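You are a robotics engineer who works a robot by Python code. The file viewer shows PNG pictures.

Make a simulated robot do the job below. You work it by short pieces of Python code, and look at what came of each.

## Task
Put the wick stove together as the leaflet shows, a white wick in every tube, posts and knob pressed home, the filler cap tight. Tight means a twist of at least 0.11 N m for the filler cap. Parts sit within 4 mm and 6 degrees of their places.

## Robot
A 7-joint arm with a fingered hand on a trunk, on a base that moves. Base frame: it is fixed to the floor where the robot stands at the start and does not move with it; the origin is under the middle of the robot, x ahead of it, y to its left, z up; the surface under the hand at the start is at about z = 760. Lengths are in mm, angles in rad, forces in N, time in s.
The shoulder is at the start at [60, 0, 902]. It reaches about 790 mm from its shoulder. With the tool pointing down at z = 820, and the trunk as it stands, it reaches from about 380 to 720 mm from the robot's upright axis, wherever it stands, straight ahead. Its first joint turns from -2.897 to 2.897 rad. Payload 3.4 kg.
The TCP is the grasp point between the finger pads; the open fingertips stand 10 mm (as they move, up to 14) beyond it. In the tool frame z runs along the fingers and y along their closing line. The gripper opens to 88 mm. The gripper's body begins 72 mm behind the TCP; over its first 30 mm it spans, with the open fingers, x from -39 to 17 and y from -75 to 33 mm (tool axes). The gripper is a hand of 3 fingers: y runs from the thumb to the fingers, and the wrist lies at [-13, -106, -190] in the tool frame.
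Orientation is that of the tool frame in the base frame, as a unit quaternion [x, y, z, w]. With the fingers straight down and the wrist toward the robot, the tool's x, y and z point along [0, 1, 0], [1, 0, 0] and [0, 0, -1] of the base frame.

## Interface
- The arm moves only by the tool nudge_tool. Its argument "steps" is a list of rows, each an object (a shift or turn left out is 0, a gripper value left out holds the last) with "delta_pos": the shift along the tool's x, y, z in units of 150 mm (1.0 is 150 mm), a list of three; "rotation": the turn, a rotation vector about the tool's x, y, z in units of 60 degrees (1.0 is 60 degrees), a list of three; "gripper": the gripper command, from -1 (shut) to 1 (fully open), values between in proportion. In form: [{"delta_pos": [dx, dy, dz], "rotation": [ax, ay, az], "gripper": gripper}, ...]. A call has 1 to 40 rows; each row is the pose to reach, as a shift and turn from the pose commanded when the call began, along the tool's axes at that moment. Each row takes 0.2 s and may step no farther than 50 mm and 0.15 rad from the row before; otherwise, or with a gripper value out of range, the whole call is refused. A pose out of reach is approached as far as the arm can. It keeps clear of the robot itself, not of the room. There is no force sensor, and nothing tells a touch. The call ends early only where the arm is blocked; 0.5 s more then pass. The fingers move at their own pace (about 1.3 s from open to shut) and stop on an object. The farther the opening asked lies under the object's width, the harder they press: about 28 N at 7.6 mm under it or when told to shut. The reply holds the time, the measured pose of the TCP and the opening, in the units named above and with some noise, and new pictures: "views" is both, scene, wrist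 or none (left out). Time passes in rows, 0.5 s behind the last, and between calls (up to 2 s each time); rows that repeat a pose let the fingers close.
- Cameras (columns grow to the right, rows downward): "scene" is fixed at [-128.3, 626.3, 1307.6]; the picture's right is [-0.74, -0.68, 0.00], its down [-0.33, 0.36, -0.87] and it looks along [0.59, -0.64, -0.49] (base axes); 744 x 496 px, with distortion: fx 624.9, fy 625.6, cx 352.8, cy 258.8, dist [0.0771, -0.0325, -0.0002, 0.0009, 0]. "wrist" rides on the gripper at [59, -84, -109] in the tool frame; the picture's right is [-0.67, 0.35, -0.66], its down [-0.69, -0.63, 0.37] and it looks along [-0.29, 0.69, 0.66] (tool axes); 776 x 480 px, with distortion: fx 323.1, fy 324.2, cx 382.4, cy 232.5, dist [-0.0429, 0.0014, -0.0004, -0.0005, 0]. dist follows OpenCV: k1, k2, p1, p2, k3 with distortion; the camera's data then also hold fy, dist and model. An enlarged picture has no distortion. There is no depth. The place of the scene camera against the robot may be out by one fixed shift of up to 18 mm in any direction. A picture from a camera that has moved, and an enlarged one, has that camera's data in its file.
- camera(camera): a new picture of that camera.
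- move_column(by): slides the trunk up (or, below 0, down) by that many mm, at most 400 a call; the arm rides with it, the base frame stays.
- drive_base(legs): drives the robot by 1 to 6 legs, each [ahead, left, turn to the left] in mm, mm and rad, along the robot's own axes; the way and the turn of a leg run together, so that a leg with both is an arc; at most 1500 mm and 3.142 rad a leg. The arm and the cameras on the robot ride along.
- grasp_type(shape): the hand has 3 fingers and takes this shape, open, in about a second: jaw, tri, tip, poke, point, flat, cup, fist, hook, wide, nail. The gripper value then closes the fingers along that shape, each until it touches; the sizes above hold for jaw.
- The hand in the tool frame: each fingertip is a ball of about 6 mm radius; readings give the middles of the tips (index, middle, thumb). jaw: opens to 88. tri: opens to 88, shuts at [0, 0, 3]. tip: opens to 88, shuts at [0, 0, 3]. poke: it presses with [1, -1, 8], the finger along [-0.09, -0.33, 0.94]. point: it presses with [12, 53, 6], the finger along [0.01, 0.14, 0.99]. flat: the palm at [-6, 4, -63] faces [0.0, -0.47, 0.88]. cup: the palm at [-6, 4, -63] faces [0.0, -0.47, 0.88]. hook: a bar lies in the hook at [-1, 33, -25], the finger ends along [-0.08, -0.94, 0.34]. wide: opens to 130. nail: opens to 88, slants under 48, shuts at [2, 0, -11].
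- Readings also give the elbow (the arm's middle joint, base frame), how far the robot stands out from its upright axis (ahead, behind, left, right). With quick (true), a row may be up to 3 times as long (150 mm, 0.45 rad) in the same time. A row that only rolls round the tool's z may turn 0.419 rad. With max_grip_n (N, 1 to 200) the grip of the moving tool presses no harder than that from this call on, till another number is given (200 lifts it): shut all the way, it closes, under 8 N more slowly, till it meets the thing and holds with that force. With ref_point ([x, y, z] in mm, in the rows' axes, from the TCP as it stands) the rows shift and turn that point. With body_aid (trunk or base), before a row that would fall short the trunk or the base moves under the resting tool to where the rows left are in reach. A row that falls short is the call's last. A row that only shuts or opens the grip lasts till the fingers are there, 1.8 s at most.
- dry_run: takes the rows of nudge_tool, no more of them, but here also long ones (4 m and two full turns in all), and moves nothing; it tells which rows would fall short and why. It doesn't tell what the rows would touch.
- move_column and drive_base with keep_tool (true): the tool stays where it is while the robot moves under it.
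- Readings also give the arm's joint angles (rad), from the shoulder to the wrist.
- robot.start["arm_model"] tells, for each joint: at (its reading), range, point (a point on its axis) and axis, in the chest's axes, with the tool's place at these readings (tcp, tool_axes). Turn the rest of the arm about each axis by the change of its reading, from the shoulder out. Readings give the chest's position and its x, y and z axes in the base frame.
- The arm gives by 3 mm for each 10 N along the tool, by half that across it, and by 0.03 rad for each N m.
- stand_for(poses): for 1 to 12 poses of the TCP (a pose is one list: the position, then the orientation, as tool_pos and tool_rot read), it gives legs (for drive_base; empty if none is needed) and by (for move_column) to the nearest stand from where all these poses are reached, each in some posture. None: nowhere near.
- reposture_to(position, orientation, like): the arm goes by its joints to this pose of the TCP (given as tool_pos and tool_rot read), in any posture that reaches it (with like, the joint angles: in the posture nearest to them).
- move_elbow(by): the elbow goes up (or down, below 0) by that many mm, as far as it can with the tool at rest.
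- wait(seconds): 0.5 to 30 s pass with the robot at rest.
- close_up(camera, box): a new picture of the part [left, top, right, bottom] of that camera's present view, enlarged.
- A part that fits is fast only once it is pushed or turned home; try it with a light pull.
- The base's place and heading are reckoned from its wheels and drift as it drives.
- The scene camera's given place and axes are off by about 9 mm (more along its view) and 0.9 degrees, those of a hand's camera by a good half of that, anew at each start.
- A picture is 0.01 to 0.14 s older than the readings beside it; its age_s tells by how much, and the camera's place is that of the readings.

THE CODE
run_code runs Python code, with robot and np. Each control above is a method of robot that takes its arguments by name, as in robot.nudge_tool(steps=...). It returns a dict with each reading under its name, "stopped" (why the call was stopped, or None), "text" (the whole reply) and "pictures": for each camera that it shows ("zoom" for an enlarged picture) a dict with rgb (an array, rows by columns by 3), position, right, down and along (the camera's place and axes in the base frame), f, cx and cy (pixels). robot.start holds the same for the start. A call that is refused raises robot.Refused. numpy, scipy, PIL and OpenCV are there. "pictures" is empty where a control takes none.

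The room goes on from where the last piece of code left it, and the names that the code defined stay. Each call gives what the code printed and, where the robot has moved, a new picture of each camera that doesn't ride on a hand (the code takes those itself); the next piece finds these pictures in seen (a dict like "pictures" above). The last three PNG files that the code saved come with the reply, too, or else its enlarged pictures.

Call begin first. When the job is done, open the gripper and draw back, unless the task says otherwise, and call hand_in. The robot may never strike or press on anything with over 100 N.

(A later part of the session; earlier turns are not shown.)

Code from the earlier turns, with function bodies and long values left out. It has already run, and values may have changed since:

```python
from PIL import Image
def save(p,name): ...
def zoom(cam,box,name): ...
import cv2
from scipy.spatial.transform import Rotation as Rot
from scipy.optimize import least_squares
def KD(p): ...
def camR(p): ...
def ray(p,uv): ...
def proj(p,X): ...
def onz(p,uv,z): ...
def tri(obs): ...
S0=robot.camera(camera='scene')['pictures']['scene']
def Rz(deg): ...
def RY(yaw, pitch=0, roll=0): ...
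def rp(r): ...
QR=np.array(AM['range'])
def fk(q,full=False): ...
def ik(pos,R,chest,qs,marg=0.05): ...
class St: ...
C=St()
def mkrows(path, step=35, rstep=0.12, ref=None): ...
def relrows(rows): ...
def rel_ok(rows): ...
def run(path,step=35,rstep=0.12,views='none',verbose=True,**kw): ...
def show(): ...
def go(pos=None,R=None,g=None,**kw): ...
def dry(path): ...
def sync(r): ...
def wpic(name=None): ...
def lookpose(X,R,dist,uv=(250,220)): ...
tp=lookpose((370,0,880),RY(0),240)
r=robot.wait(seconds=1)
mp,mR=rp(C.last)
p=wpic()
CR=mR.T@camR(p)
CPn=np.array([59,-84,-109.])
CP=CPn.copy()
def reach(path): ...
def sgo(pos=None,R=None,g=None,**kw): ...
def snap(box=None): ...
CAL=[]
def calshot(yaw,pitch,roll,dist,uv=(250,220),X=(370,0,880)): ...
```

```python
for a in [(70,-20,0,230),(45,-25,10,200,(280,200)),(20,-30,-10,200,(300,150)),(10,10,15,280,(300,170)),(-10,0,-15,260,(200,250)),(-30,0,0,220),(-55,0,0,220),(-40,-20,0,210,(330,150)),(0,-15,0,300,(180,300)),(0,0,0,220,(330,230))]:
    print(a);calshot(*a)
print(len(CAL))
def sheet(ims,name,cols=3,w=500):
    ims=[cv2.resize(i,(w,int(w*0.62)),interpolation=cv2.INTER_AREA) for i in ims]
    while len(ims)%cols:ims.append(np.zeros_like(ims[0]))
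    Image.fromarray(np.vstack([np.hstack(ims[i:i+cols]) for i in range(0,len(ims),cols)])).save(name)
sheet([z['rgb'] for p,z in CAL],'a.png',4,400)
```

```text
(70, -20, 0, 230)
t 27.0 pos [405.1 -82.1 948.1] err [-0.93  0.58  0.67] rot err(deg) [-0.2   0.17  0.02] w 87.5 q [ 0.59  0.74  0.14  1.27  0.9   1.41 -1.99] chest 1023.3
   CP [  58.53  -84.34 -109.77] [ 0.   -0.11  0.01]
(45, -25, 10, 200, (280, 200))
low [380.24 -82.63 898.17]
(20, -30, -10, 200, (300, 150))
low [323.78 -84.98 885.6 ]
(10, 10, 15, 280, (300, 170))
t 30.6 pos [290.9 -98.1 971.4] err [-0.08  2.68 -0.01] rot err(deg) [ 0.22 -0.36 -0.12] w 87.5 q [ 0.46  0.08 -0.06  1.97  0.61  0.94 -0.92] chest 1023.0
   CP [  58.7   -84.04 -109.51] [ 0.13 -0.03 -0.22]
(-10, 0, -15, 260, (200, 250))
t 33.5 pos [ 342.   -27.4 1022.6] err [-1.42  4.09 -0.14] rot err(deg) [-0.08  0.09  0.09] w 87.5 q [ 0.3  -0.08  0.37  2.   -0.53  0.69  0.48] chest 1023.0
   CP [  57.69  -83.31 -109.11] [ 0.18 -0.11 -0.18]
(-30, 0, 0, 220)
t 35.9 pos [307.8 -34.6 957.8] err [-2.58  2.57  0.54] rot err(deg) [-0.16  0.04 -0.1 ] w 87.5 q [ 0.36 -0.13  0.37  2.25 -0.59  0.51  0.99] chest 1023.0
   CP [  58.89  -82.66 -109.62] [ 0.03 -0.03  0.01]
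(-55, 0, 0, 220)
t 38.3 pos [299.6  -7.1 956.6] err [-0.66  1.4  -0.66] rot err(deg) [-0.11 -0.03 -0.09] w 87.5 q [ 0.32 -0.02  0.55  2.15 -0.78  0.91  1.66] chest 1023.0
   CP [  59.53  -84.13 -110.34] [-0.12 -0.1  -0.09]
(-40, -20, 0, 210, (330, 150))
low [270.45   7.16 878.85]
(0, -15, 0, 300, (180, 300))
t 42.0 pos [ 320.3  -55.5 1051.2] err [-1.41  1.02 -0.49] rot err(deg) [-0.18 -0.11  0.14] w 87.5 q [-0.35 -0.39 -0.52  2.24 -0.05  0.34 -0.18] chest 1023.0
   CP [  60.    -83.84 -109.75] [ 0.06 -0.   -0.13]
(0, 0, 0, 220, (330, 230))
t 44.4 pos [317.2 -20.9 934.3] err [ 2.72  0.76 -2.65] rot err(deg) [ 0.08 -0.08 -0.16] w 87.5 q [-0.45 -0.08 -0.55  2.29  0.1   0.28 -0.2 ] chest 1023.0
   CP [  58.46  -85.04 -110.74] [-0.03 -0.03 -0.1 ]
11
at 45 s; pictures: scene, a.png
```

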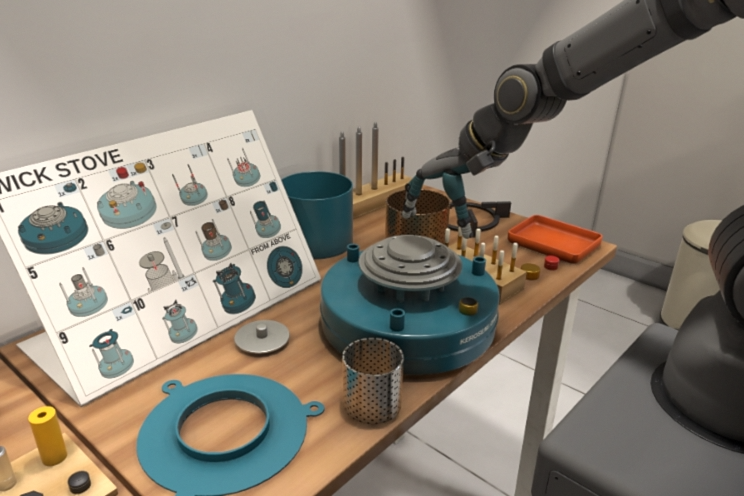

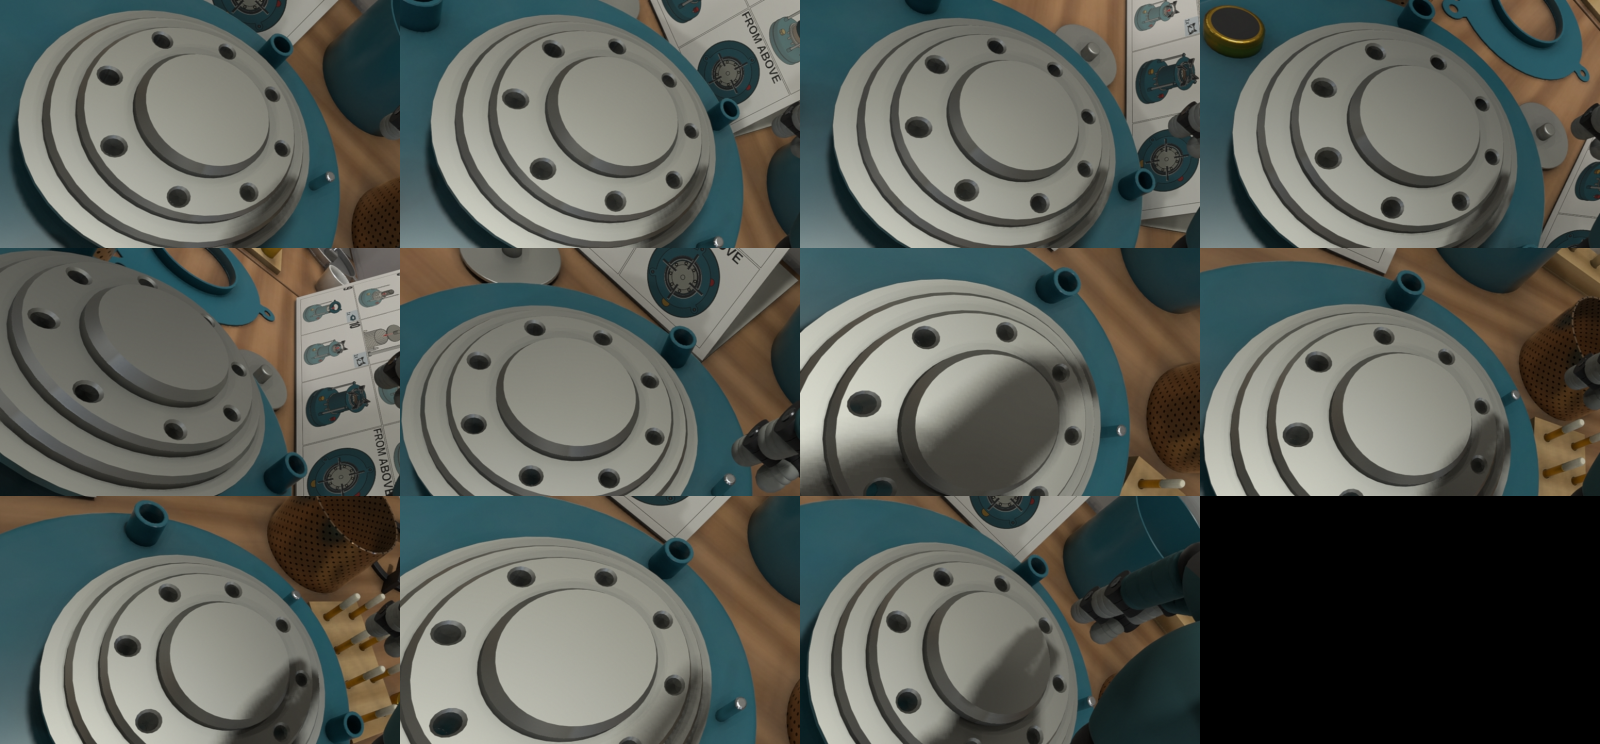

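```python
S2=seen['scene']
d=np.abs(S2['rgb'].astype(int)-S0['rgb'].astype(int)).max(2)
Image.fromarray(np.clip(d*3,0,255).astype(np.uint8)).save('a.png')
sheet([p['rgb'] for p,z in CAL[3:7]],'b.png',2,776)
zoom('scene',[300,200,560,400],'c.png')
for n,a,b,z in [('sock far',(337,243),(353,248),846),('sock right',(460,255),(479,260),846),('near',(376,305),(397,312),846)]:
    print(n,onz(S0,a,z),onz(S0,b,z))
for p,z in CAL: print(p['r']['t'],p['r']['elbow'],p['r']['robot x, y, heading'])
```

```text
sock far [478.1    0.94 846.  ] [448.32  -3.88 846.  ]
sock right [313.38 -97.04 846.  ] [ 283.82 -103.21  846.  ]
near [318.18  93.   846.  ] [287.25  86.94 846.  ]
14.9 [-57.5, -3.7, 1282.6] [-132.5, 0.5, -0.002]
17.5 [20.2, -31.1, 1266.1] [-132.5, 0.5, -0.002]
20.9 [80.9, -54.3, 1228.3] [-132.5, 0.5, -0.002]
24.4 [143.7, -60.3, 1163.1] [-132.5, 0.5, -0.002]
27.5 [97.4, -113.4, 1192.8] [-132.5, 0.5, -0.002]
31.1 [-23.9, -28.7, 1278.7] [-132.5, 0.5, -0.002]
34.0 [-57.0, 8.1, 1287.7] [-132.5, 0.5, -0.002]
36.4 [-66.9, 11.7, 1284.6] [-132.5, 0.5, -0.002]
38.8 [-44.6, 9.6, 1283.8] [-132.5, 0.5, -0.002]
42.5 [-135.4, -43.3, 1276.7] [-132.5, 0.5, -0.002]
44.9 [-56.7, -13.6, 1284.2] [-132.5, 0.5, -0.002]
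at 45 s; pictures: a.png, b.png, c.png
```

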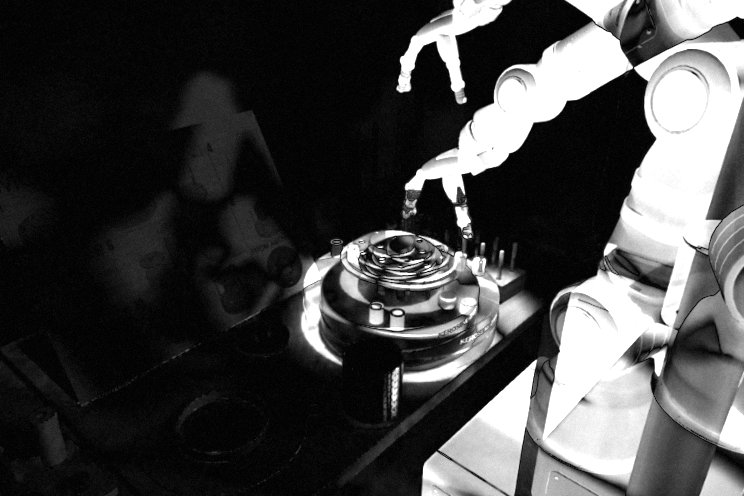

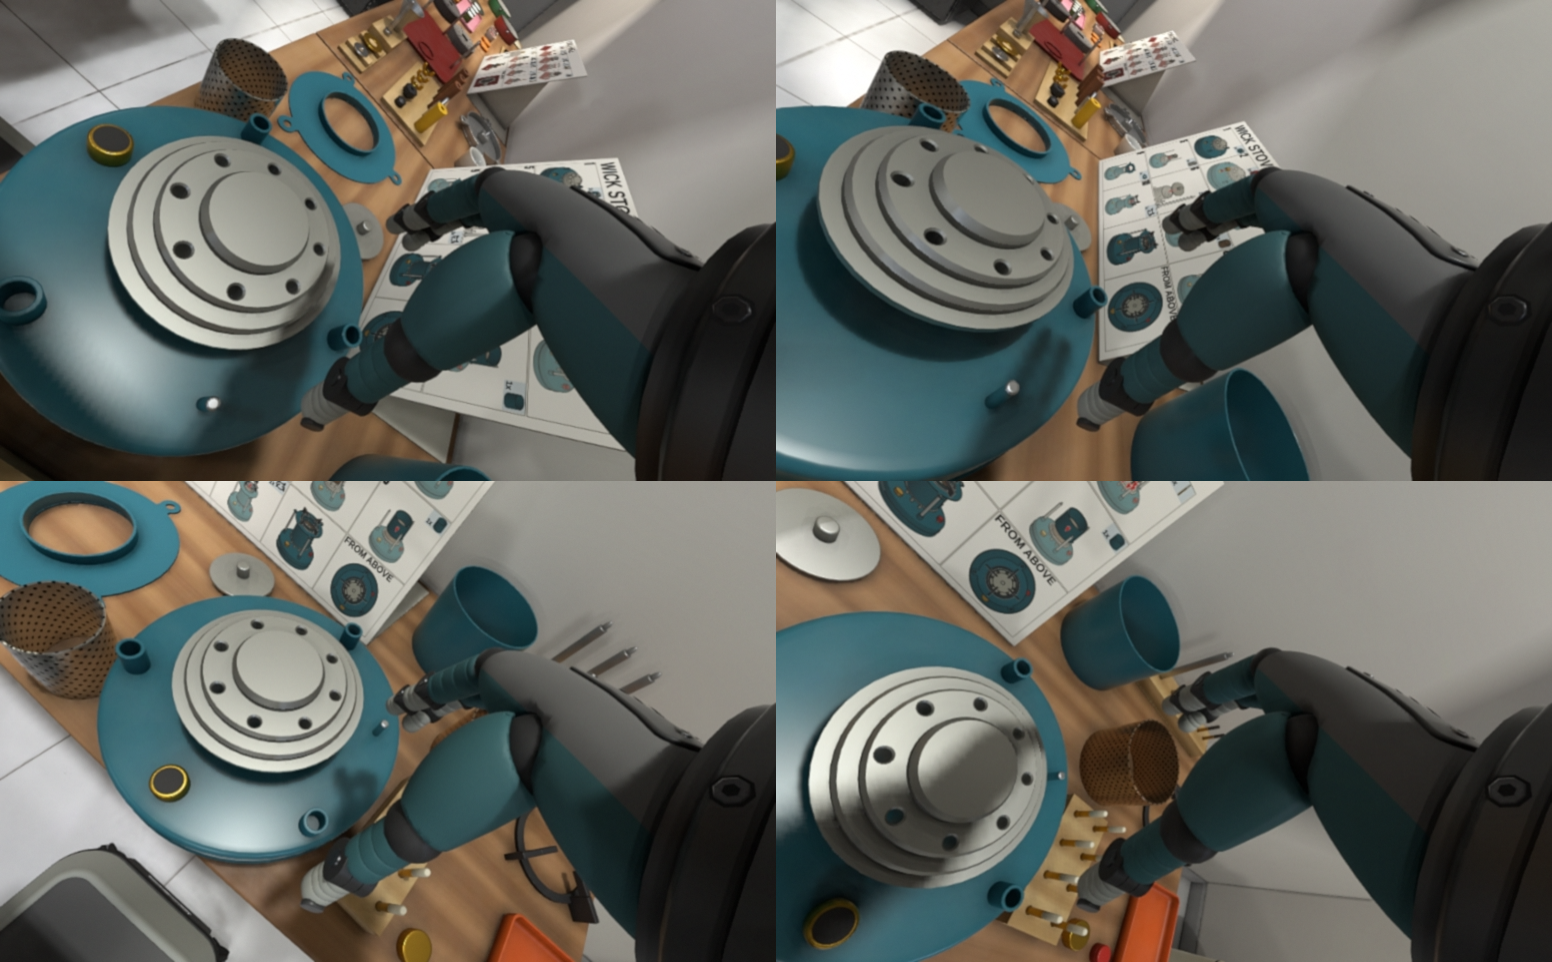

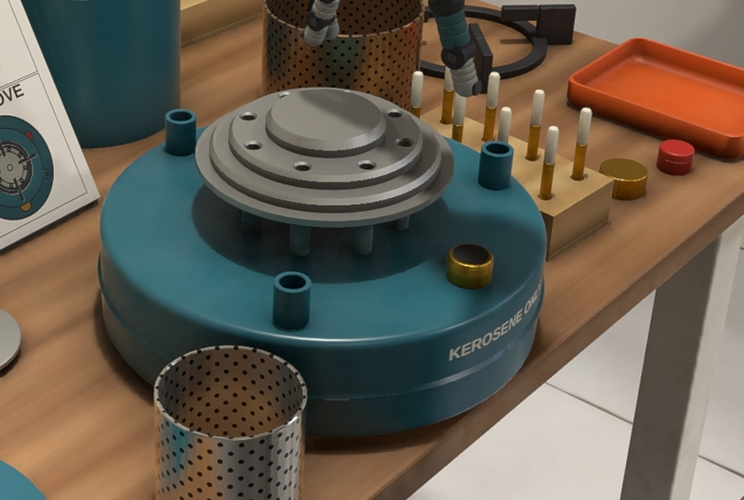

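```python
def rect(p,c,half,res,z=None):
    n=int(2*half/res)+1;g=(np.arange(n)-(n-1)/2)*res
    # picture: up = +x, left = +y
    XX=c[0]-g[:,None]+0*g[None,:];YY=c[1]-g[None,:]+0*g[:,None]
    X=np.stack([XX,YY,np.full_like(XX,c[2])],-1).reshape(-1,3)
    uv=fproj(p,X).reshape(n,n,2).astype(np.float32)
    return cv2.remap(p['rgb'],uv[...,0],uv[...,1],cv2.INTER_LINEAR)
def fproj(p,X):
    X=np.atleast_2d(X);Xc=(X-p['position'])@camR(p)
    x=Xc[:,0]/Xc[:,2];y=Xc[:,1]/Xc[:,2]
    if 'dist' in p and p['dist'] is not None:
        k1,k2,p1,p2,k3=p['dist'];r2=x*x+y*y;s=1+k1*r2+k2*r2*r2+k3*r2**3
        x,y=x*s+2*p1*x*y+p2*(r2+2*x*x),y*s+p1*(r2+2*y*y)+2*p2*x*y
    return np.stack([p['f']*x+p['cx'],p.get('fy',p['f'])*y+p['cy']],-1)
z0=CAL[0][1];z3=CAL[3][1]
print({k:v for k,v in z0.items() if k not in('rgb','r')})
sheet([np.pad(rect(CAL[i][1],(370,0,880),70,0.25),((0,0),(0,344),(0,0))) for i in range(4)],'a.png',2,800)
h3=[(340,100),(462,121),(547,200),(567,304),(506,390),(373,402),(248,307),(240,170)]
for z in (875,880,885):
    H=np.array([onz(z3,u,z) for u in h3]);c=H.mean(0);print(c,np.linalg.norm(H-c,axis=1),np.degrees(np.arctan2(*(H-c)[:,1::-1].T)))
```

```text
{'position': array([ 244.9,   -1.2, 1081.6]), 'right': array([ 0.35, -0.67,  0.66]), 'down': array([-0.63, -0.69, -0.36]), 'along': array([ 0.69, -0.29, -0.66]), 'f': 807.9, 'cx': 728.4, 'cy': 267.4, 'age_s': 0.094, 'tp': array([328.7, -60. , 973.5]), 'tR': array([[ 0.,  1., -0.],
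       [ 1., -0., -0.],
       [-0., -0., -1.]])}
[374.48   7.05 875.  ] [47.97 47.88 48.43 48.37 48.23 47.97 48.36 48.19] [ 158.25  113.05   68.31   23.19  -21.77  -67.14 -112.1  -156.8 ]
[374.45   3.9  880.  ] [46.74 46.65 47.18 47.13 46.99 46.73 47.12 46.95] [ 158.25  113.05   68.31   23.19  -21.77  -67.14 -112.1  -156.8 ]
[374.42   0.74 885.  ] [45.5  45.41 45.93 45.88 45.74 45.5  45.87 45.71] [ 158.25  113.05   68.31   23.19  -21.77  -67.14 -112.1  -156.8 ]
at 45 s; pictures: a.png
```

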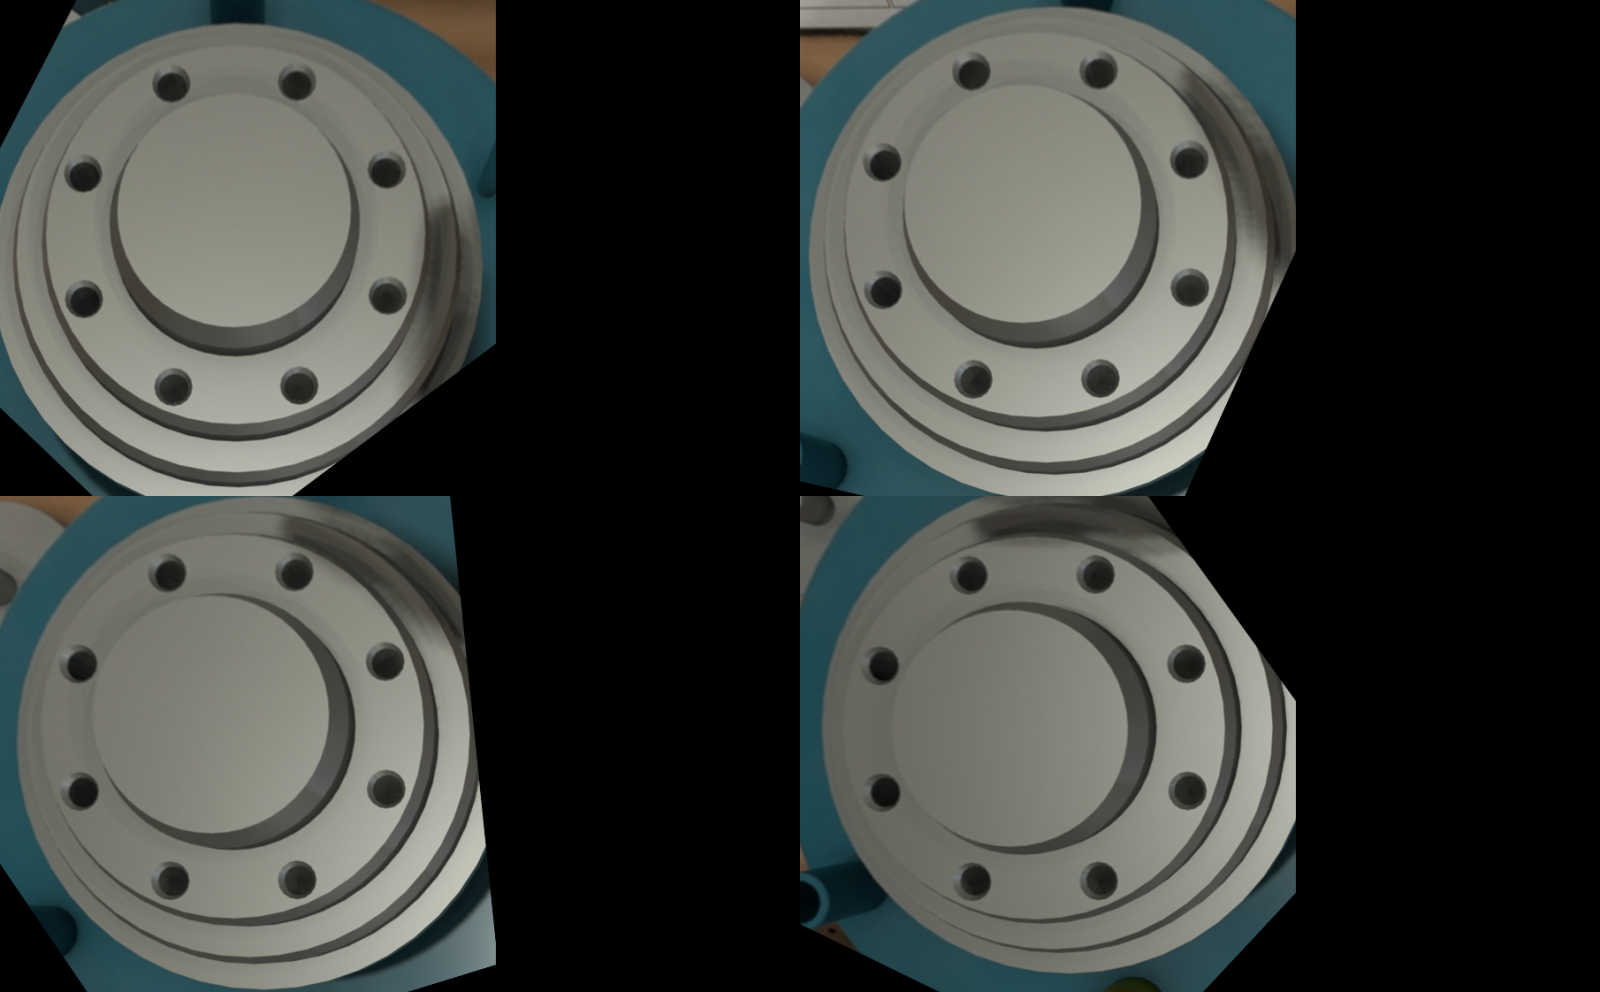

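```python
from scipy import ndimage as ndi
def gray(p): return p['rgb'].astype(np.float32).mean(2)
def samp(p,X,G=None):
    G=gray(p) if G is None else G
    sh=X.shape[:-1];uv=fproj(p,X.reshape(-1,3))
    return ndi.map_coordinates(G,[uv[:,1],uv[:,0]],order=1,cval=np.nan).reshape(sh)
def fit_hole(p,c,r0=5.2,win=1.0,G=None,search=3.0):
    # outer chamfer circle on plane z=c[2]
    G=gray(p) if G is None else G
    c=np.array(c,float);th=np.linspace(0,2*np.pi,48,endpoint=False);U=np.stack([np.cos(th),np.sin(th),0*th],1)
    g=np.arange(-search,search+.01,0.25);off=np.array([(a,b,0) for a in g for b in g])
    a=samp(p,c+off[:,None]+U[None]*(r0+0.35),G);b=samp(p,c+off[:,None]+U[None]*(r0-0.35),G)
    sc=np.nan_to_num(np.clip((a-b)/(a+b+5),-0.05,0.12)).mean(1);c=c+off[sc.argmax()]
    for it in range(2):
        rr=np.arange(r0-win*0.6,r0+win*0.6,0.04)
        V=samp(p,c+U[:,None]*rr[None,:,None],G)
        if np.isnan(V).any():return None
        D=ndi.gaussian_filter1d(V,3,axis=1,order=1,mode='nearest');k=D.argmax(1);w=D.max(1)
        ok=(k>1)&(k<len(rr)-2)&(w>0.25)
        if ok.sum()<20:return None
        Pp=c[:2]+U[ok,:2]*rr[k[ok],None]
        s=least_squares(lambda x:np.linalg.norm(Pp-x[:2],axis=1)-x[2],[c[0],c[1],r0],loss='cauchy',f_scale=0.08)
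        c=np.array([s.x[0],s.x[1],c[2]]);r0=s.x[2]
    return c,r0,float(np.median(np.abs(s.fun))),int(ok.sum())
def ringpts(c,rad,a0,n=8): 
    a=np.radians(a0+360/n*np.arange(n));return np.array(c)+rad*np.stack([np.cos(a),np.sin(a),0*a],1)
def coarse_ring(p,c,rad=46.7,a0=23,span=10,G=None):
    G=gray(p) if G is None else G
    th=np.linspace(0,2*np.pi,12,endpoint=False);U=np.stack([np.cos(th),np.sin(th),0*th],1)
    g=np.arange(-span,span+.01,1);off=np.array([(a,b,0) for a in g for b in g]);best=None
    for rd in (rad-1,rad,rad+1):
        H=ringpts(c,rd,a0)
        X=H[None,:,None]+off[:,None,None]
        a=samp(p,X+U*6.3,G).mean(2);b=samp(p,X+U*3,G).mean(2)
        sc=np.nan_to_num((a-b)/(a+b+5)).mean(1)
        if best is None or sc.max()>best[0]:best=(sc.max(),H+off[sc.argmax()])
    return best[1]
OBS=[]
for i,(p,z) in enumerate(CAL):
    c=(372,3,880) if i<4 else (342,-3,880)
    H=coarse_ring(z,c);G=gray(z);rs=[]
    for k in range(8):
        f=fit_hole(z,H[k],G=G,search=1.5)
        if f is None or f[2]>0.1:rs.append(None);continue
        OBS.append((i,k,fproj(z,f[0])[0]));rs.append((round(f[1],2),round(f[2],2)))
    print(i,H.mean(0),rs)
```

```text
0 [373.   3. 880.] [(np.float64(5.3), 0.04), (np.float64(5.31), 0.04), (np.float64(5.32), 0.04), (np.float64(5.33), 0.02), (np.float64(5.33), 0.03), (np.float64(5.34), 0.04), (np.float64(5.33), 0.04), (np.float64(5.3), 0.04)]
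1 [376.   3. 880.] [(np.float64(5.39), 0.04), (np.float64(5.38), 0.02), (np.float64(5.38), 0.04), (np.float64(5.4), 0.04), (np.float64(5.4), 0.01), (np.float64(5.4), 0.03), (np.float64(5.4), 0.04), (np.float64(5.38), 0.03)]
2 [374.   4. 880.] [(np.float64(5.38), 0.04), (np.float64(5.38), 0.05), (np.float64(5.38), 0.03), (np.float64(5.39), 0.03), (np.float64(5.39), 0.02), (np.float64(5.39), 0.03), (np.float64(5.4), 0.03), (np.float64(5.39), 0.04)]
3 [374.   3. 880.] [(np.float64(5.37), 0.04), (np.float64(5.35), 0.05), (np.float64(5.34), 0.04), (np.float64(5.36), 0.04), (np.float64(5.37), 0.02), (np.float64(5.38), 0.03), (np.float64(5.38), 0.04), (np.float64(5.39), 0.03)]
4 [344.  -3. 880.] [(np.float64(5.39), 0.05), None, (np.float64(4.18), 0.02), (np.float64(5.4), 0.04), (np.float64(5.36), 0.04), (np.float64(5.38), 0.04), (np.float64(5.39), 0.03), (np.float64(5.39), 0.03)]
5 [344.  -1. 880.] [(np.float64(5.37), 0.04), (np.float64(5.36), 0.03), (np.float64(5.37), 0.04), (np.float64(5.38), 0.03), (np.float64(5.37), 0.02), (np.float64(5.37), 0.02), (np.float64(5.38), 0.03), (np.float64(5.37), 0.03)]
6 [343.  -6. 880.] [(np.float64(5.35), 0.03), (np.float64(5.34), 0.04), (np.float64(5.34), 0.03), None, None, None, (np.float64(5.36), 0.03), (np.float64(5.37), 0.02)]
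7 [344.  -3. 880.] [(np.float64(5.38), 0.03), (np.float64(5.39), 0.03), (np.float64(5.4), 0.01), None, None, (np.float64(5.4), 0.05), (np.float64(5.4), 0.04), (np.float64(5.39), 0.05)]
8 [345.  -3. 880.] [(np.float64(5.38), 0.03), (np.float64(5.38), 0.03), (np.float64(5.39), 0.03), None, (np.float64(4.76), 0.07), (np.float64(5.32), 0.08), (np.float64(5.38), 0.05), (np.float64(5.37), 0.04)]
9 [343.  -4. 880.] [(np.float64(5.34), 0.03), (np.float64(5.34), 0.03), (np.float64(5.34), 0.04), (np.float64(5.34), 0.04), None, None, (np.float64(5.36), 0.03), (np.float64(5.34), 0.04)]
10 [346.  -5. 880.] [(np.float64(5.4), 0.04), (np.float64(5.39), 0.04), (np.float64(5.41), 0.03), (np.float64(5.43), 0.03), None, None, (np.float64(5.46), 0.04), (np.float64(5.42), 0.04)]
at 45 s; pictures: none, as the robot has not moved
```

```python
OB=[o for o in OBS if not((o[0],o[1]) in [(4,2),(8,4),(8,5)])]
def fkpose(r):
    p,R=fk(np.array(r['joint angles']));A=np.array(r['chest axes']).T
    return A@p+np.array(r['chest position']),A@R
def toolfrom(z,src):
    if src=='tool':return z['tp'],z['tR']
    if src=='cam':
        R=camR(z)@CR.T;return z['position']-R@CPn,R
    if src=='fk':return fkpose(z['r'])
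    if src=='avg':
        a,A=toolfrom(z,'tool');b,B=toolfrom(z,'cam');return (a+b)/2,Rot.from_matrix([A,B]).mean().as_matrix()
def solve(src,sp=0.8,sr=0.1):
    TP=[toolfrom(z,src) for p,z in CAL];n=len(CAL)
    def res(x):
        cp=CPn+x[:3];cr=Rot.from_rotvec(x[3:6]).as_matrix()@CR
        out=[];d=x[16:].reshape(n,6)
        for i,k,uv in OB:
            tp,tR=TP[i];tp=tp+d[i,:3];tR=Rot.from_rotvec(d[i,3:]).as_matrix()@tR
            b=x[8:11] if i<4 else x[11:14]
            X=ringpts((b[0],b[1],x[6]),x[7],b[2])[k]
            z=CAL[i][1];Xc=(tR@cr).T@(X-tp-tR@cp)
            out+=list((z['f']*Xc[:2]/Xc[2]+[z['cx'],z['cy']]-uv)/0.25)
        return np.r_[out,(d[:,:3]/sp).ravel(),(np.degrees(d[:,3:])/sr).ravel(),x[:3]/5,np.degrees(x[3:6])/0.6,x[14:16]]
    x0=np.r_[np.zeros(6),880,46.7,374,3,23,344,-3,23,0,0,np.zeros(6*n)]
    s=least_squares(res,x0,x_scale='jac');x=s.x;d=x[16:].reshape(n,6)
    cov=np.linalg.inv(s.jac.T@s.jac)
    print(src,'cost',round(s.cost,1),'dcp',x[:3],'drot',np.degrees(x[3:6]),'z,R',x[6:8],x[8:14]);print('  sd',np.sqrt(np.diag(cov))[:8],'px rms',np.sqrt(np.mean(s.fun[:2*len(OB)]**2))*.25,'pose rms',np.sqrt((d[:,:3]**2).mean(0)),np.degrees(np.sqrt((d[:,3:]**2).mean(0))))
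    return x
XS={s:solve(s) for s in ('tool','cam','fk','avg')}
for p,z in CAL: print(toolfrom(z,'tool')[0],toolfrom(z,'cam')[0]-z['tp'],toolfrom(z,'fk')[0]-z['tp'],toolfrom(z,'cam')[0]-toolfrom(p,'cam')[0])
```

```text
tool cost 14.8 dcp [-0.46  2.81 -0.66] drot [0.02 0.5  0.37] z,R [884.72  45.76] [374.54   4.03  22.6  344.51  -2.53  22.9 ]
  sd [0.69 0.86 1.67 0.   0.   0.   1.54 0.27] px rms 0.04738848255619922 pose rms [0.63 0.44 0.53] [0.04 0.04 0.07]
cam cost 11.0 dcp [-0.46  3.05  0.36] drot [0.01 0.43 0.52] z,R [885.38  45.55] [374.81   3.29  22.34 344.43  -3.16  22.65]
  sd [0.69 0.86 1.68 0.   0.   0.   1.54 0.27] px rms 0.03624168466728831 pose rms [0.45 0.5  0.54] [0.03 0.02 0.05]
fk cost 10.6 dcp [-1.34  1.91 -2.1 ] drot [-0.04  0.51  0.3 ] z,R [885.74  45.98] [375.     2.74  22.63 345.13  -3.55  22.95]
  sd [0.69 0.86 1.68 0.   0.   0.   1.54 0.27] px rms 0.03393873039946437 pose rms [0.35 0.19 0.8 ] [0.02 0.03 0.04]
avg cost 7.9 dcp [-0.46  2.93 -0.15] drot [0.02 0.46 0.44] z,R [885.05  45.65] [374.68   3.66  22.47 344.47  -2.85  22.78]
  sd [0.69 0.86 1.67 0.   0.   0.   1.54 0.27] px rms 0.037760980850180724 pose rms [0.4  0.38 0.33] [0.03 0.02 0.05]
[328.7 -60.  973.5] [-0.25 -0.42 -1.13] [-0.38 -0.74 -1.65] [ 0.01 -0.    0.01]
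[372.4 -69.4 957.4] [ 1.71 -0.67  2.07] [ 1.18 -0.52  0.16] [-0.   -0.02  0.  ]
[407.5 -58.7 957.5] [-0.19  0.48  1.2 ] [ 0.19 -0.29 -0.07] [-0. -0. -0.]
[433.4 -31.5 959.1] [-0.85 -0.6   0.32] [-0.52 -1.56  0.6 ] [ 0. -0. -0.]
[406.  -82.2 948.2] [-0.64 -0.38 -0.21] [-0.29 -0.17  0.27] [ 0.   0.2 -0.4]
[291.  -98.1 971.5] [ 0.12 -0.33  0.41] [ 0.57 -0.89  0.42] [ 0.01  0.04 -0.  ]
[ 342.2  -27.8 1022.4] [ 0.2  -1.25  0.23] [ 1.07 -0.64  1.21] [-0.12 -0.09 -0.03]
[308.1 -34.8 957.7] [ 1.18 -0.7   0.7 ] [ 1.95 -0.97  0.51] [-0.01  0.    0.1 ]
[299.8  -7.1 956.4] [0.38 0.21 1.53] [ 1.46 -0.05  1.98] [-0.    0.02 -0.02]
[ 320.2  -55.5 1051.1] [-0.18  0.84  0.7 ] [ 1.92 -0.44  0.9 ] [-0. -0. -0.]
[317.2 -20.8 934.4] [-1.07 -0.76  1.73] [-0.38  0.27  1.29] [0.03 0.   0.02]
at 45 s; pictures: none, as the robot has not moved
```

```python
x=XS['avg'];CPc=CPn+x[:3];CRc=Rot.from_rotvec(x[3:6]).as_matrix()@CR
def fix(p):
    # calibrated camera from averaged tool pose
    q=dict(p)
    if 'raw' not in q:q['raw']=(p['position'].copy(),camR(p))
    a,A=p['tp'],p['tR'];B=q['raw'][1]@CR.T;b=q['raw'][0]-B@CPn
    t=(a+b)/2;R=Rot.from_matrix([A,B]).mean(weights=[.4,.6]).as_matrix()
    q['T']=t;q['TR']=R;q['position']=t+R@CPc;M=R@CRc;q['right'],q['down'],q['along']=M.T
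    return q
def shot(box=None,name=None):
    p=fix(snap(box))
    if name:save(p,name)
    return p
def wz(p,box):
    z=dict(robot.close_up(camera='wrist',box=[int(b) for b in box])['pictures']['zoom']);z['tp'],z['tR'],z['r']=p['tp'],p['tR'],p['r'];return fix(z)
def draw(p,curves,name=None,col=(255,0,0),pts=(),img=None):
    im=np.ascontiguousarray(p['rgb'].copy()) if img is None else img
    for X in curves:
        uv=fproj(p,np.array(X,float));cv2.polylines(im,[np.round(uv*16).astype(np.int32)],False,col,1,cv2.LINE_AA,4)
    for X in pts:
        u=fproj(p,np.array(X,float))[0];cv2.drawMarker(im,(int(round(u[0])),int(round(u[1]))),col,cv2.MARKER_CROSS,9,1)
    if name:Image.fromarray(im).save(name)
    return im
def circ(c,r,n=(0,0,1),k=64):
    n=np.array(n,float);n/=np.linalg.norm(n);a=np.cross(n,[1,0.01,0]);a/=np.linalg.norm(a);b=np.cross(n,a);t=np.linspace(0,2*np.pi,k+1)
    return np.array(c)+r*(np.cos(t)[:,None]*a+np.sin(t)[:,None]*b)
def tipsov(p,name,rad=6):
    tips=[p['T']+p['TR']@np.array(t) for t in p['r']['fingertips']]
    return draw(p,[circ(t,rad,t-p['position']) for t in tips],name,pts=tips+[p['T']])
go((330,-60,1000),RY(0),g=-0.3);robot.wait(seconds=1)
p=shot();z=wz(p,[280,200,500,380]);tipsov(z,'a.png');print(p['r']['fingertips'],p['r']['width'])
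r=robot.grasp_type(shape='tri');go(g=-0.3);p=shot();z=wz(p,[280,200,500,380]);tipsov(z,'b.png');print(p['r']['fingertips'],p['r']['width'])
r=robot.grasp_type(shape='tip');go(g=-0.3);p=shot();z=wz(p,[280,200,500,380]);tipsov(z,'c.png');print(p['r']['fingertips'],p['r']['width'])
```

```text
t 46.7 pos [330.8 -59.1 999.9] err [ 0.8  0.9 -0.1] rot err(deg) [ 0.08 -0.08 -0.16] w 33.5 q [-0.41 -0.12 -0.61  2.09  0.13  0.52 -0.31] chest 1023.0
[[4.3, 21.4, 2.6], [-9.0, 22.5, 3.3], [0.3, -21.7, 2.2]] 31.5
t 50.6 pos [331.1 -59.  999.6] err [ 1.1  1.  -0.4] rot err(deg) [ 0.08 -0.08 -0.16] w 31.5 q [-0.41 -0.12 -0.61  2.09  0.13  0.52 -0.31] chest 1023.0
[[7.3, 21.4, 3.1], [-7.0, 21.2, 2.8], [0.4, -21.8, 1.4]] 31.5
t 54.4 pos [331.1 -58.9 999.6] err [ 1.1  1.1 -0.4] rot err(deg) [ 0.08 -0.08  0.  ] w 30.5 q [-0.41 -0.12 -0.61  2.09  0.13  0.52 -0.31] chest 1023.0
[[-0.6, 20.6, 2.7], [-8.4, -3.1, -39.7], [-0.3, -22.3, 3.3]] 30.6
at 55 s; pictures: scene, a.png, b.png, c.png
```

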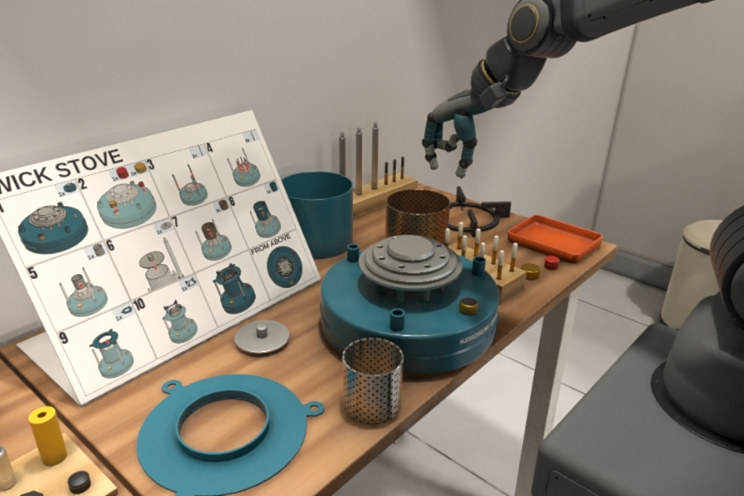

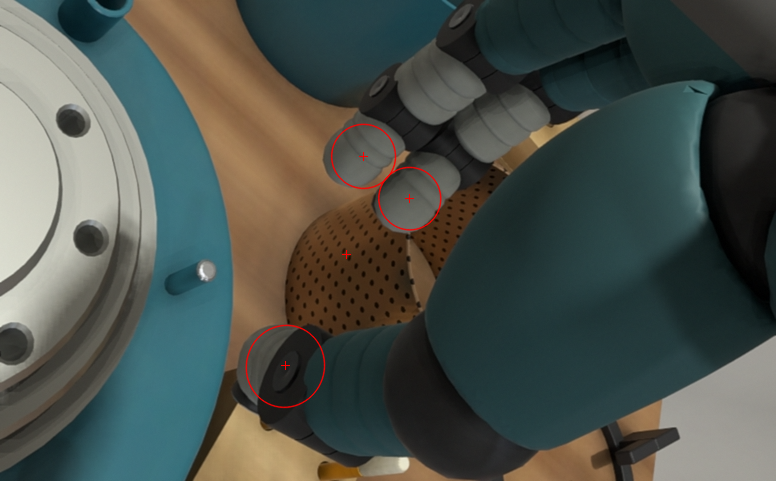

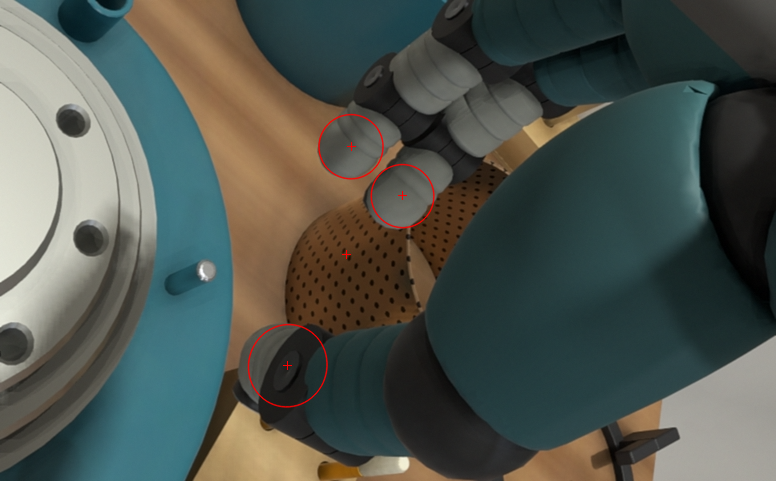

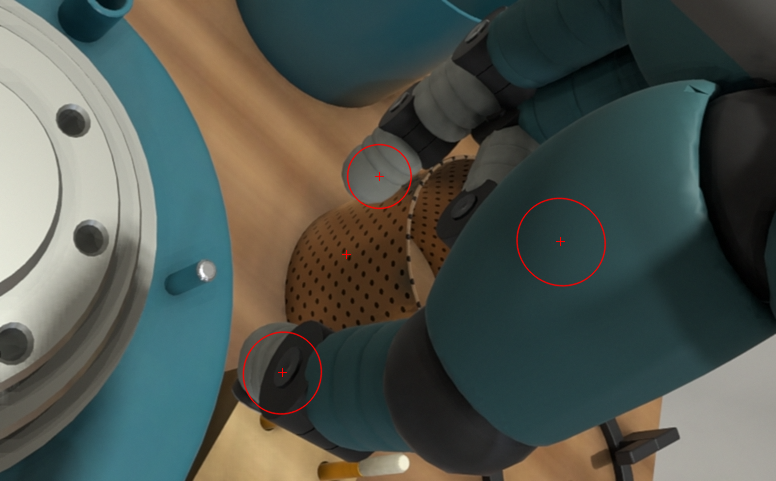

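```python
robot.grasp_type(shape='tri');C.grip=1
def look(X,yaw,dist,uv=(250,220),pitch=0,roll=0,zmin=930):
    R=RY(yaw,pitch,roll);tp=lookpose(X,R,dist,uv)
    if tp[2]<zmin: print('low',tp);return
    if sgo(tp,R) is None:return
    return shot()
def zat(p,X,half,name=None):
    u=fproj(p,np.array(X,float))[0];h=max(40,323*half/np.linalg.norm(np.array(X)-p['position']))
    w=h*776/480
    x0=np.clip(u[0]-w,0,776-2*w);y0=np.clip(u[1]-h,0,480-2*h)
    z=wz(p,[x0,y0,x0+2*w,y0+2*h])
    if name:save(z,name)
    return z
V={}
for n,yaw in (('a',0),('b',-55)):
    p=look((290,-230,790),yaw,300,uv=(240,200));V['cap'+n]=p;V['capz'+n]=zat(p,(295,-230,790),100,n+'.png')
save(p,'c.png')
```

```text
t 58.5 pos [ 210.3 -311.   930.4] err [ 1.22 -0.73 -0.29] rot err(deg) [0.08 0.08 0.16] w 82.9 q [ 0.11  0.45 -1.11  1.94  1.21  1.08 -1.8 ] chest 1022.8
t 61.2 pos [ 179.6 -209.2  929.8] err [ 1.77  0.55 -0.89] rot err(deg) [ 0.   -0.   -0.09] w 82.9 q [-1.16  0.87 -2.02  2.53  1.24  0.67 -0.69] chest 1023.2
at 62 s; pictures: scene, a.png, b.png, c.png
```

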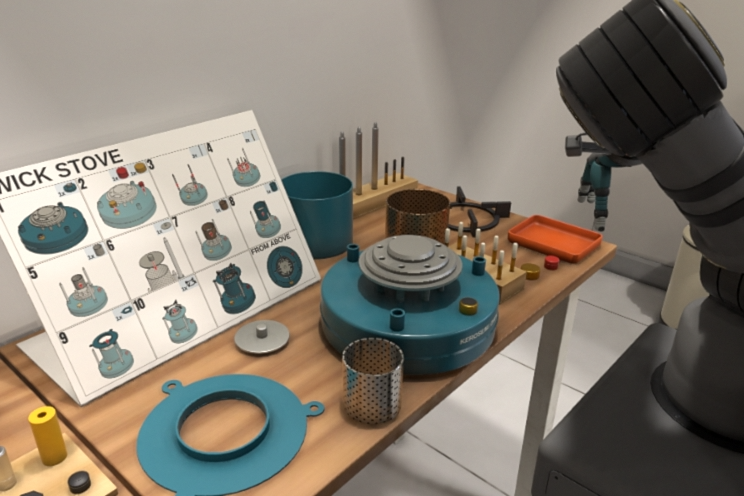

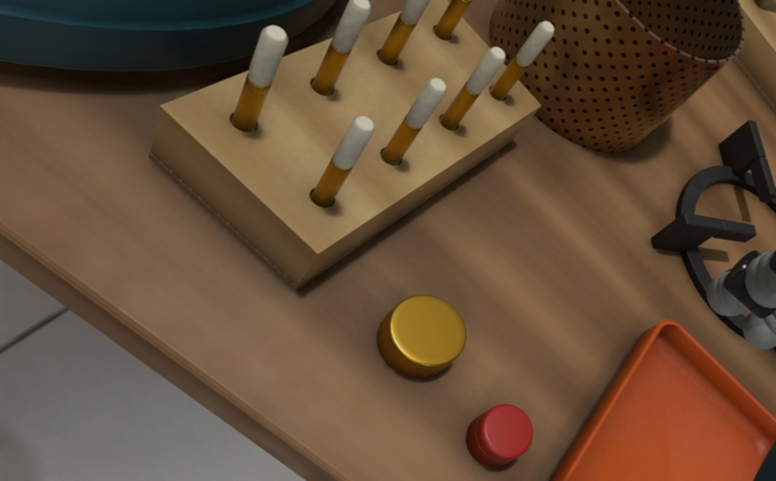

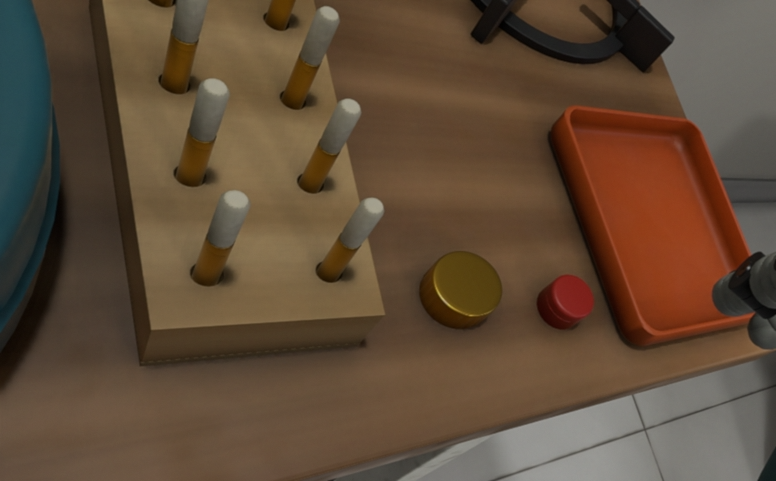

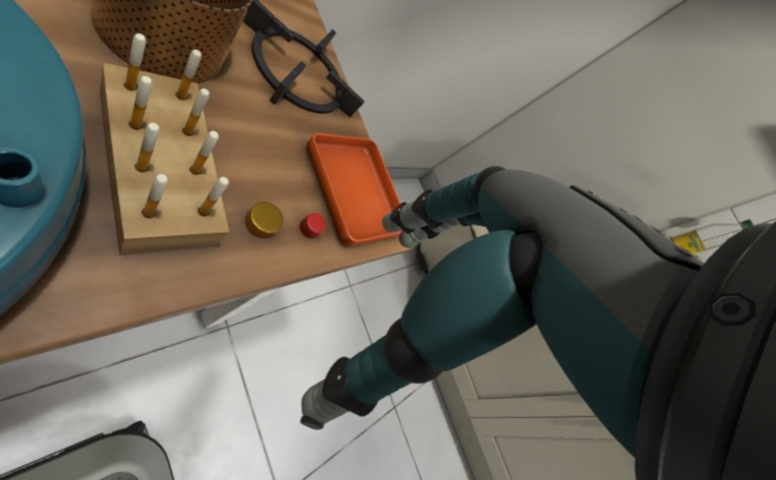

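```python
A,B=V['capza'],V['capzb']
for n,a,b in [('cap top',(427,329),(466,284)),('knob top',(506,429),(571,297)),('wick0 tip',(275,35),(234,201)),('wick1 tip',(363,124),(372,206)),('hole0',(243,121),(206,274)),('hole1',(322,198),(330,271)),('blk corner',(317,252),(384,315)),('blk bottom',(300,286),(365,344)),('blk c2',(162,106),(151,329)),('blk c2b',(151,155),(141,363))]:
    print(n,tri([(A,a),(B,b)]))
print(C.last['elbow'])
def show():
    r=C.last;mp,mR=rp(r)
    print('t',r['t'],'pos',mp,'err',mp-C.pos,'rerr',np.degrees(Rot.from_matrix(mR@C.R.T).as_rotvec()),'w',r['width'],'q',np.array(r['joint angles']),'elb',np.round(r['elbow']),'chest',r['chest position'][2])
def repost(pos,R,like):
    r=robot.reposture_to(position=[float(v) for v in pos],orientation=[float(v) for v in Rot.from_matrix(R).as_quat()],like=[float(v) for v in like])
    C.last=r;C.pos,C.R=np.array(pos,float),R;show()
    if r['stopped']:print(r['text']);sync(r)
    return r
def niceq(pos,R,chest=None,n=24):
    chest=C.last['chest position'] if chest is None else chest
    best=None;rng=np.random.default_rng(0);az=-np.arctan2(pos[1]-chest[1],pos[0]-chest[0]-60)
    for i in range(n):
        qs=np.array([az,0.3,0,1.8,0,0.8,0])+rng.normal(size=7)*[.3,.2,.3,.2,1,.3,1.2]*(i>0)
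        q,ok=ik(pos,R,chest,np.clip(qs,QR[:,0]+.1,QR[:,1]-.1))
        if not ok:continue
        cost=q[2]**2*2+0.2*(q[4]**2+q[6]**2)+(3 if q[5]<0 else 0)
        if best is None or cost<best[0]:best=(cost,q)
    return None if best is None else best[1]
sgo((250,-230,1000));q=niceq((350,-260,1020),RY(0));print(q)
repost((350,-260,1020),RY(0),q);
```

```text
cap top (array([ 281.96, -258.99,  774.27]), [0.14, 0.14])
knob top (array([ 269.55, -310.1 ,  775.05]), [0.34, 0.34])
wick0 tip (array([ 287.26, -162.73,  841.42]), [0.06, 0.06])
wick1 tip (array([ 284.74, -198.41,  842.09]), [0.12, 0.12])
hole0 (array([ 286.93, -162.75,  793.32]), [0.02, 0.02])
hole1 (array([ 284.55, -198.98,  793.36]), [0.18, 0.18])
blk corner (array([ 265.66, -212.73,  793.92]), [0.2, 0.2])
blk bottom (array([ 264.57, -214.1 ,  766.67]), [0.76, 0.76])
blk c2 (array([ 270.97, -146.2 ,  792.33]), [0.22, 0.22])
blk c2b (array([ 270.86, -146.25,  760.98]), [0.15, 0.15])
[29.9, 160.9, 1202.5]
t 63.0 pos [ 250.2 -228.4 1000.5] err [0.2 1.6 0.5] rerr [-0.07  0.22  0.06] w 82.9 q [-0.96  0.89 -1.95  2.14  1.05  0.87 -0.41] elb [  65.  142. 1196.] chest 1023.2
[ 0.71  0.3   0.    1.55  0.55  0.85 -0.98]
t 66.0 pos [ 350.8 -261.3 1020.3] err [ 0.8 -1.3  0.3] rerr [-0.16  0.16 -0.16] w 82.9 q [ 0.67  0.3  -0.04  1.54  0.56  0.86 -0.99] elb [  14.  -73. 1260.] chest 1022.7
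at 66 s; pictures: scene
```

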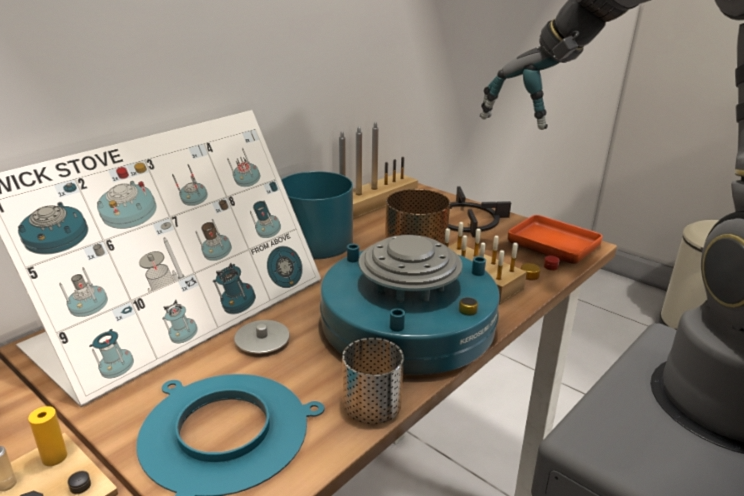

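```python
V['fa']=shot(name='a.png')
sgo((430,-330,1000),RY(10));V['fb']=shot(name='b.png')
sgo((400,-140,1020),RY(-35));V['fc']=shot(name='c.png')
```

```text
t 67.9 pos [ 429.4 -330.3  999.6] err [-0.6 -0.3 -0.4] rerr [ 0.09 -0.07 -0.18] w 82.9 q [ 0.72  0.92 -0.02  0.64  0.55  1.2  -1.01] elb [  95. -152. 1153.] chest 1022.7
t 70.4 pos [ 399.4 -139.9 1021.4] err [-0.6  0.1  1.4] rerr [-0.1  -0.05  0.03] w 82.9 q [-0.12  0.2  -0.4   1.69 -0.23  0.67  0.5 ] elb [  10.   -5. 1272.] chest 1022.7
at 71 s; pictures: scene, a.png, b.png, c.png
```

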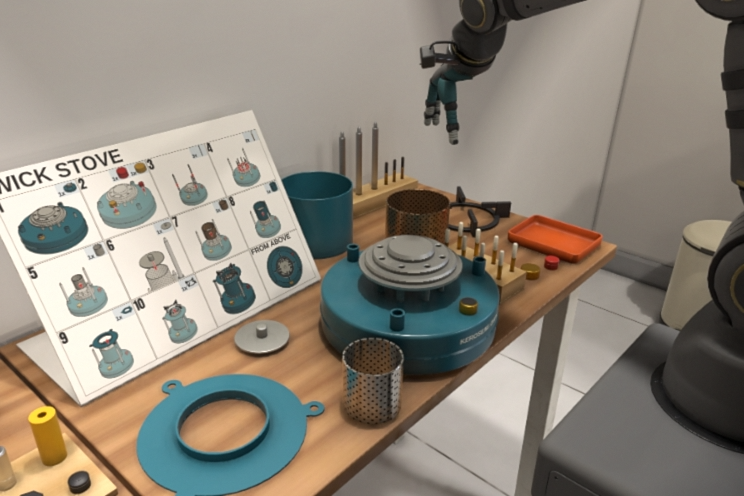

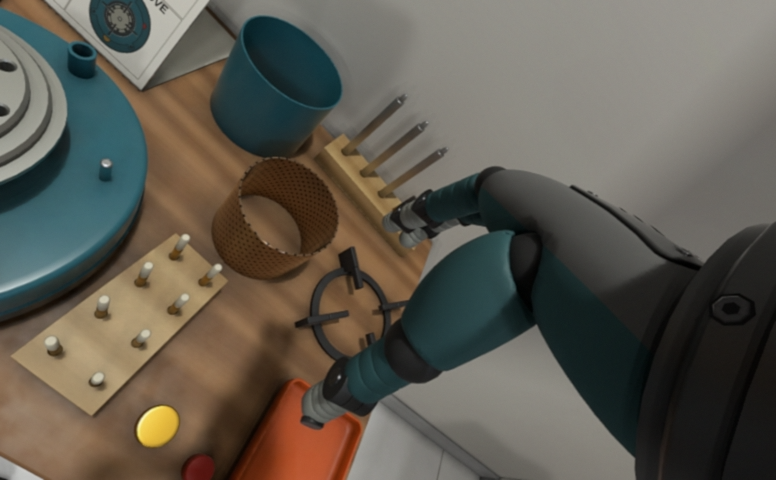

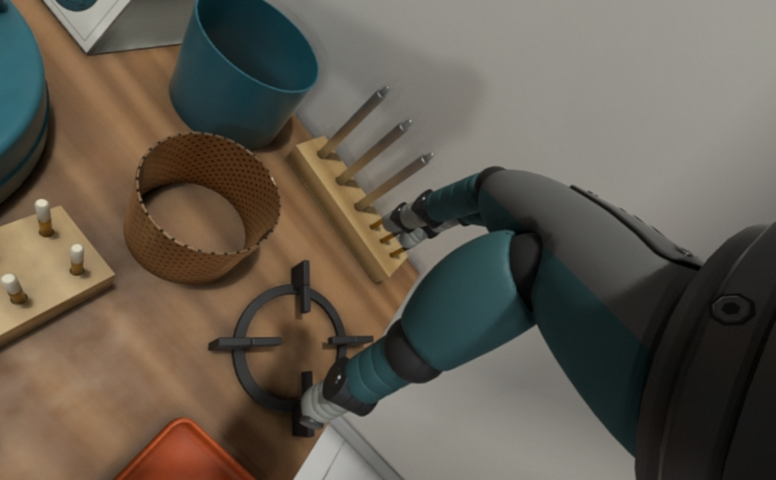

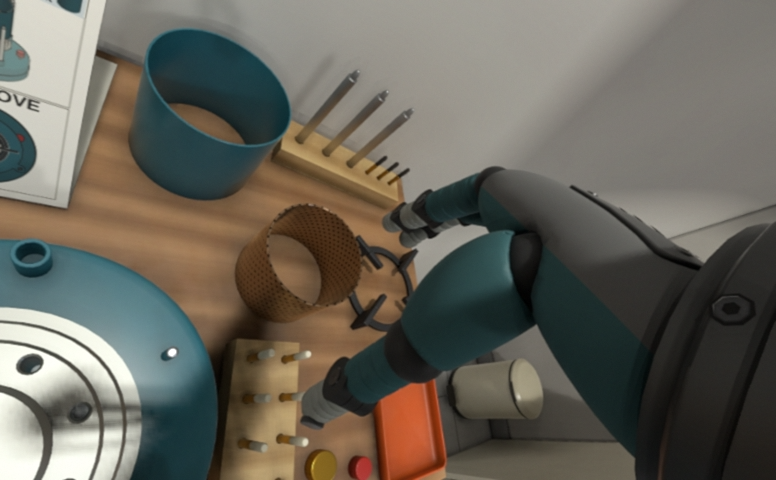

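```python
A,B,D=V['fa'],V['fb'],V['fc']
PTS={}
for n,a,b,d in [('post0',(404,96),(387,88),(357,72)),('post1',(426,123),(410,121),(386,92)),('post2',(445,150),(432,155),(410,111)),('p0base',(346,152),(323,154),(300,140)),('spindle',(106,163),None,(172,353)),('sockfar',(81,50),None,(30,253)),('leafcorner',(141,89),(86,52),(68,207))]:
    o=[(c,u) for c,u in ((A,a),(B,b),(D,d)) if u is not None];PTS[n]=tri(o)[0];print(n,tri(o))
def circ_fit(obs,c,r):
    # obs list of (p,[uv..]) on a horizontal circle
    def res(x):
        return np.concatenate([[np.linalg.norm(onz(p,u,x[2])[:2]-x[:2])-x[3] for u in us] for p,us in obs])
    s=least_squares(res,[*c,r]);return s.x,np.abs(s.fun).max()
print('shell',circ_fit([(A,[(242,30),(265,16),(341,88),(325,109),(290,103),(255,70)]),(D,[(145,60),(185,30),(290,110),(260,145),(200,131),(245,50)])],(620,-100,875),60))
print('outer',circ_fit([(A,[(239,195),(275,157),(338,215),(300,256),(260,241)]),(B,[(137,175),(195,133),(280,205),(225,254),(170,236)]),(D,[(267,240),(305,204),(361,255),(320,307)])],(500,-237,835),55))
zoom('scene',[300,210,560,380],'a.png');zoom('scene',[320,110,420,200],'b.png');zoom('scene',[430,210,570,300],'c.png');
```

```text
post0 (array([ 689.87, -222.46,  933.4 ]), [1.11, 0.43, 0.69])
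post1 (array([ 686.22, -267.44,  934.15]), [0.45, 0.42, 0.04])
post2 (array([ 683.67, -312.96,  931.75]), [0.59, 1.42, 0.83])
p0base (array([ 689.15, -224.05,  795.94]), [0.4, 0.69, 1.07])
spindle (array([395.99, -91.84, 853.24]), [0.38, 0.38])
sockfar (array([456.46,  -3.3 , 853.39]), [0.07, 0.07])
leafcorner (array([531.17,  -4.3 , 766.43]), [0.47, 0.85, 0.72])
shell (array([ 643.07, -100.88,  872.89,   68.36]), np.float64(3.39930332194443))
outer (array([ 494.15, -217.1 ,  849.92,   57.39]), np.float64(1.486404974844497))
at 71 s; pictures: a.png, b.png, c.png
```

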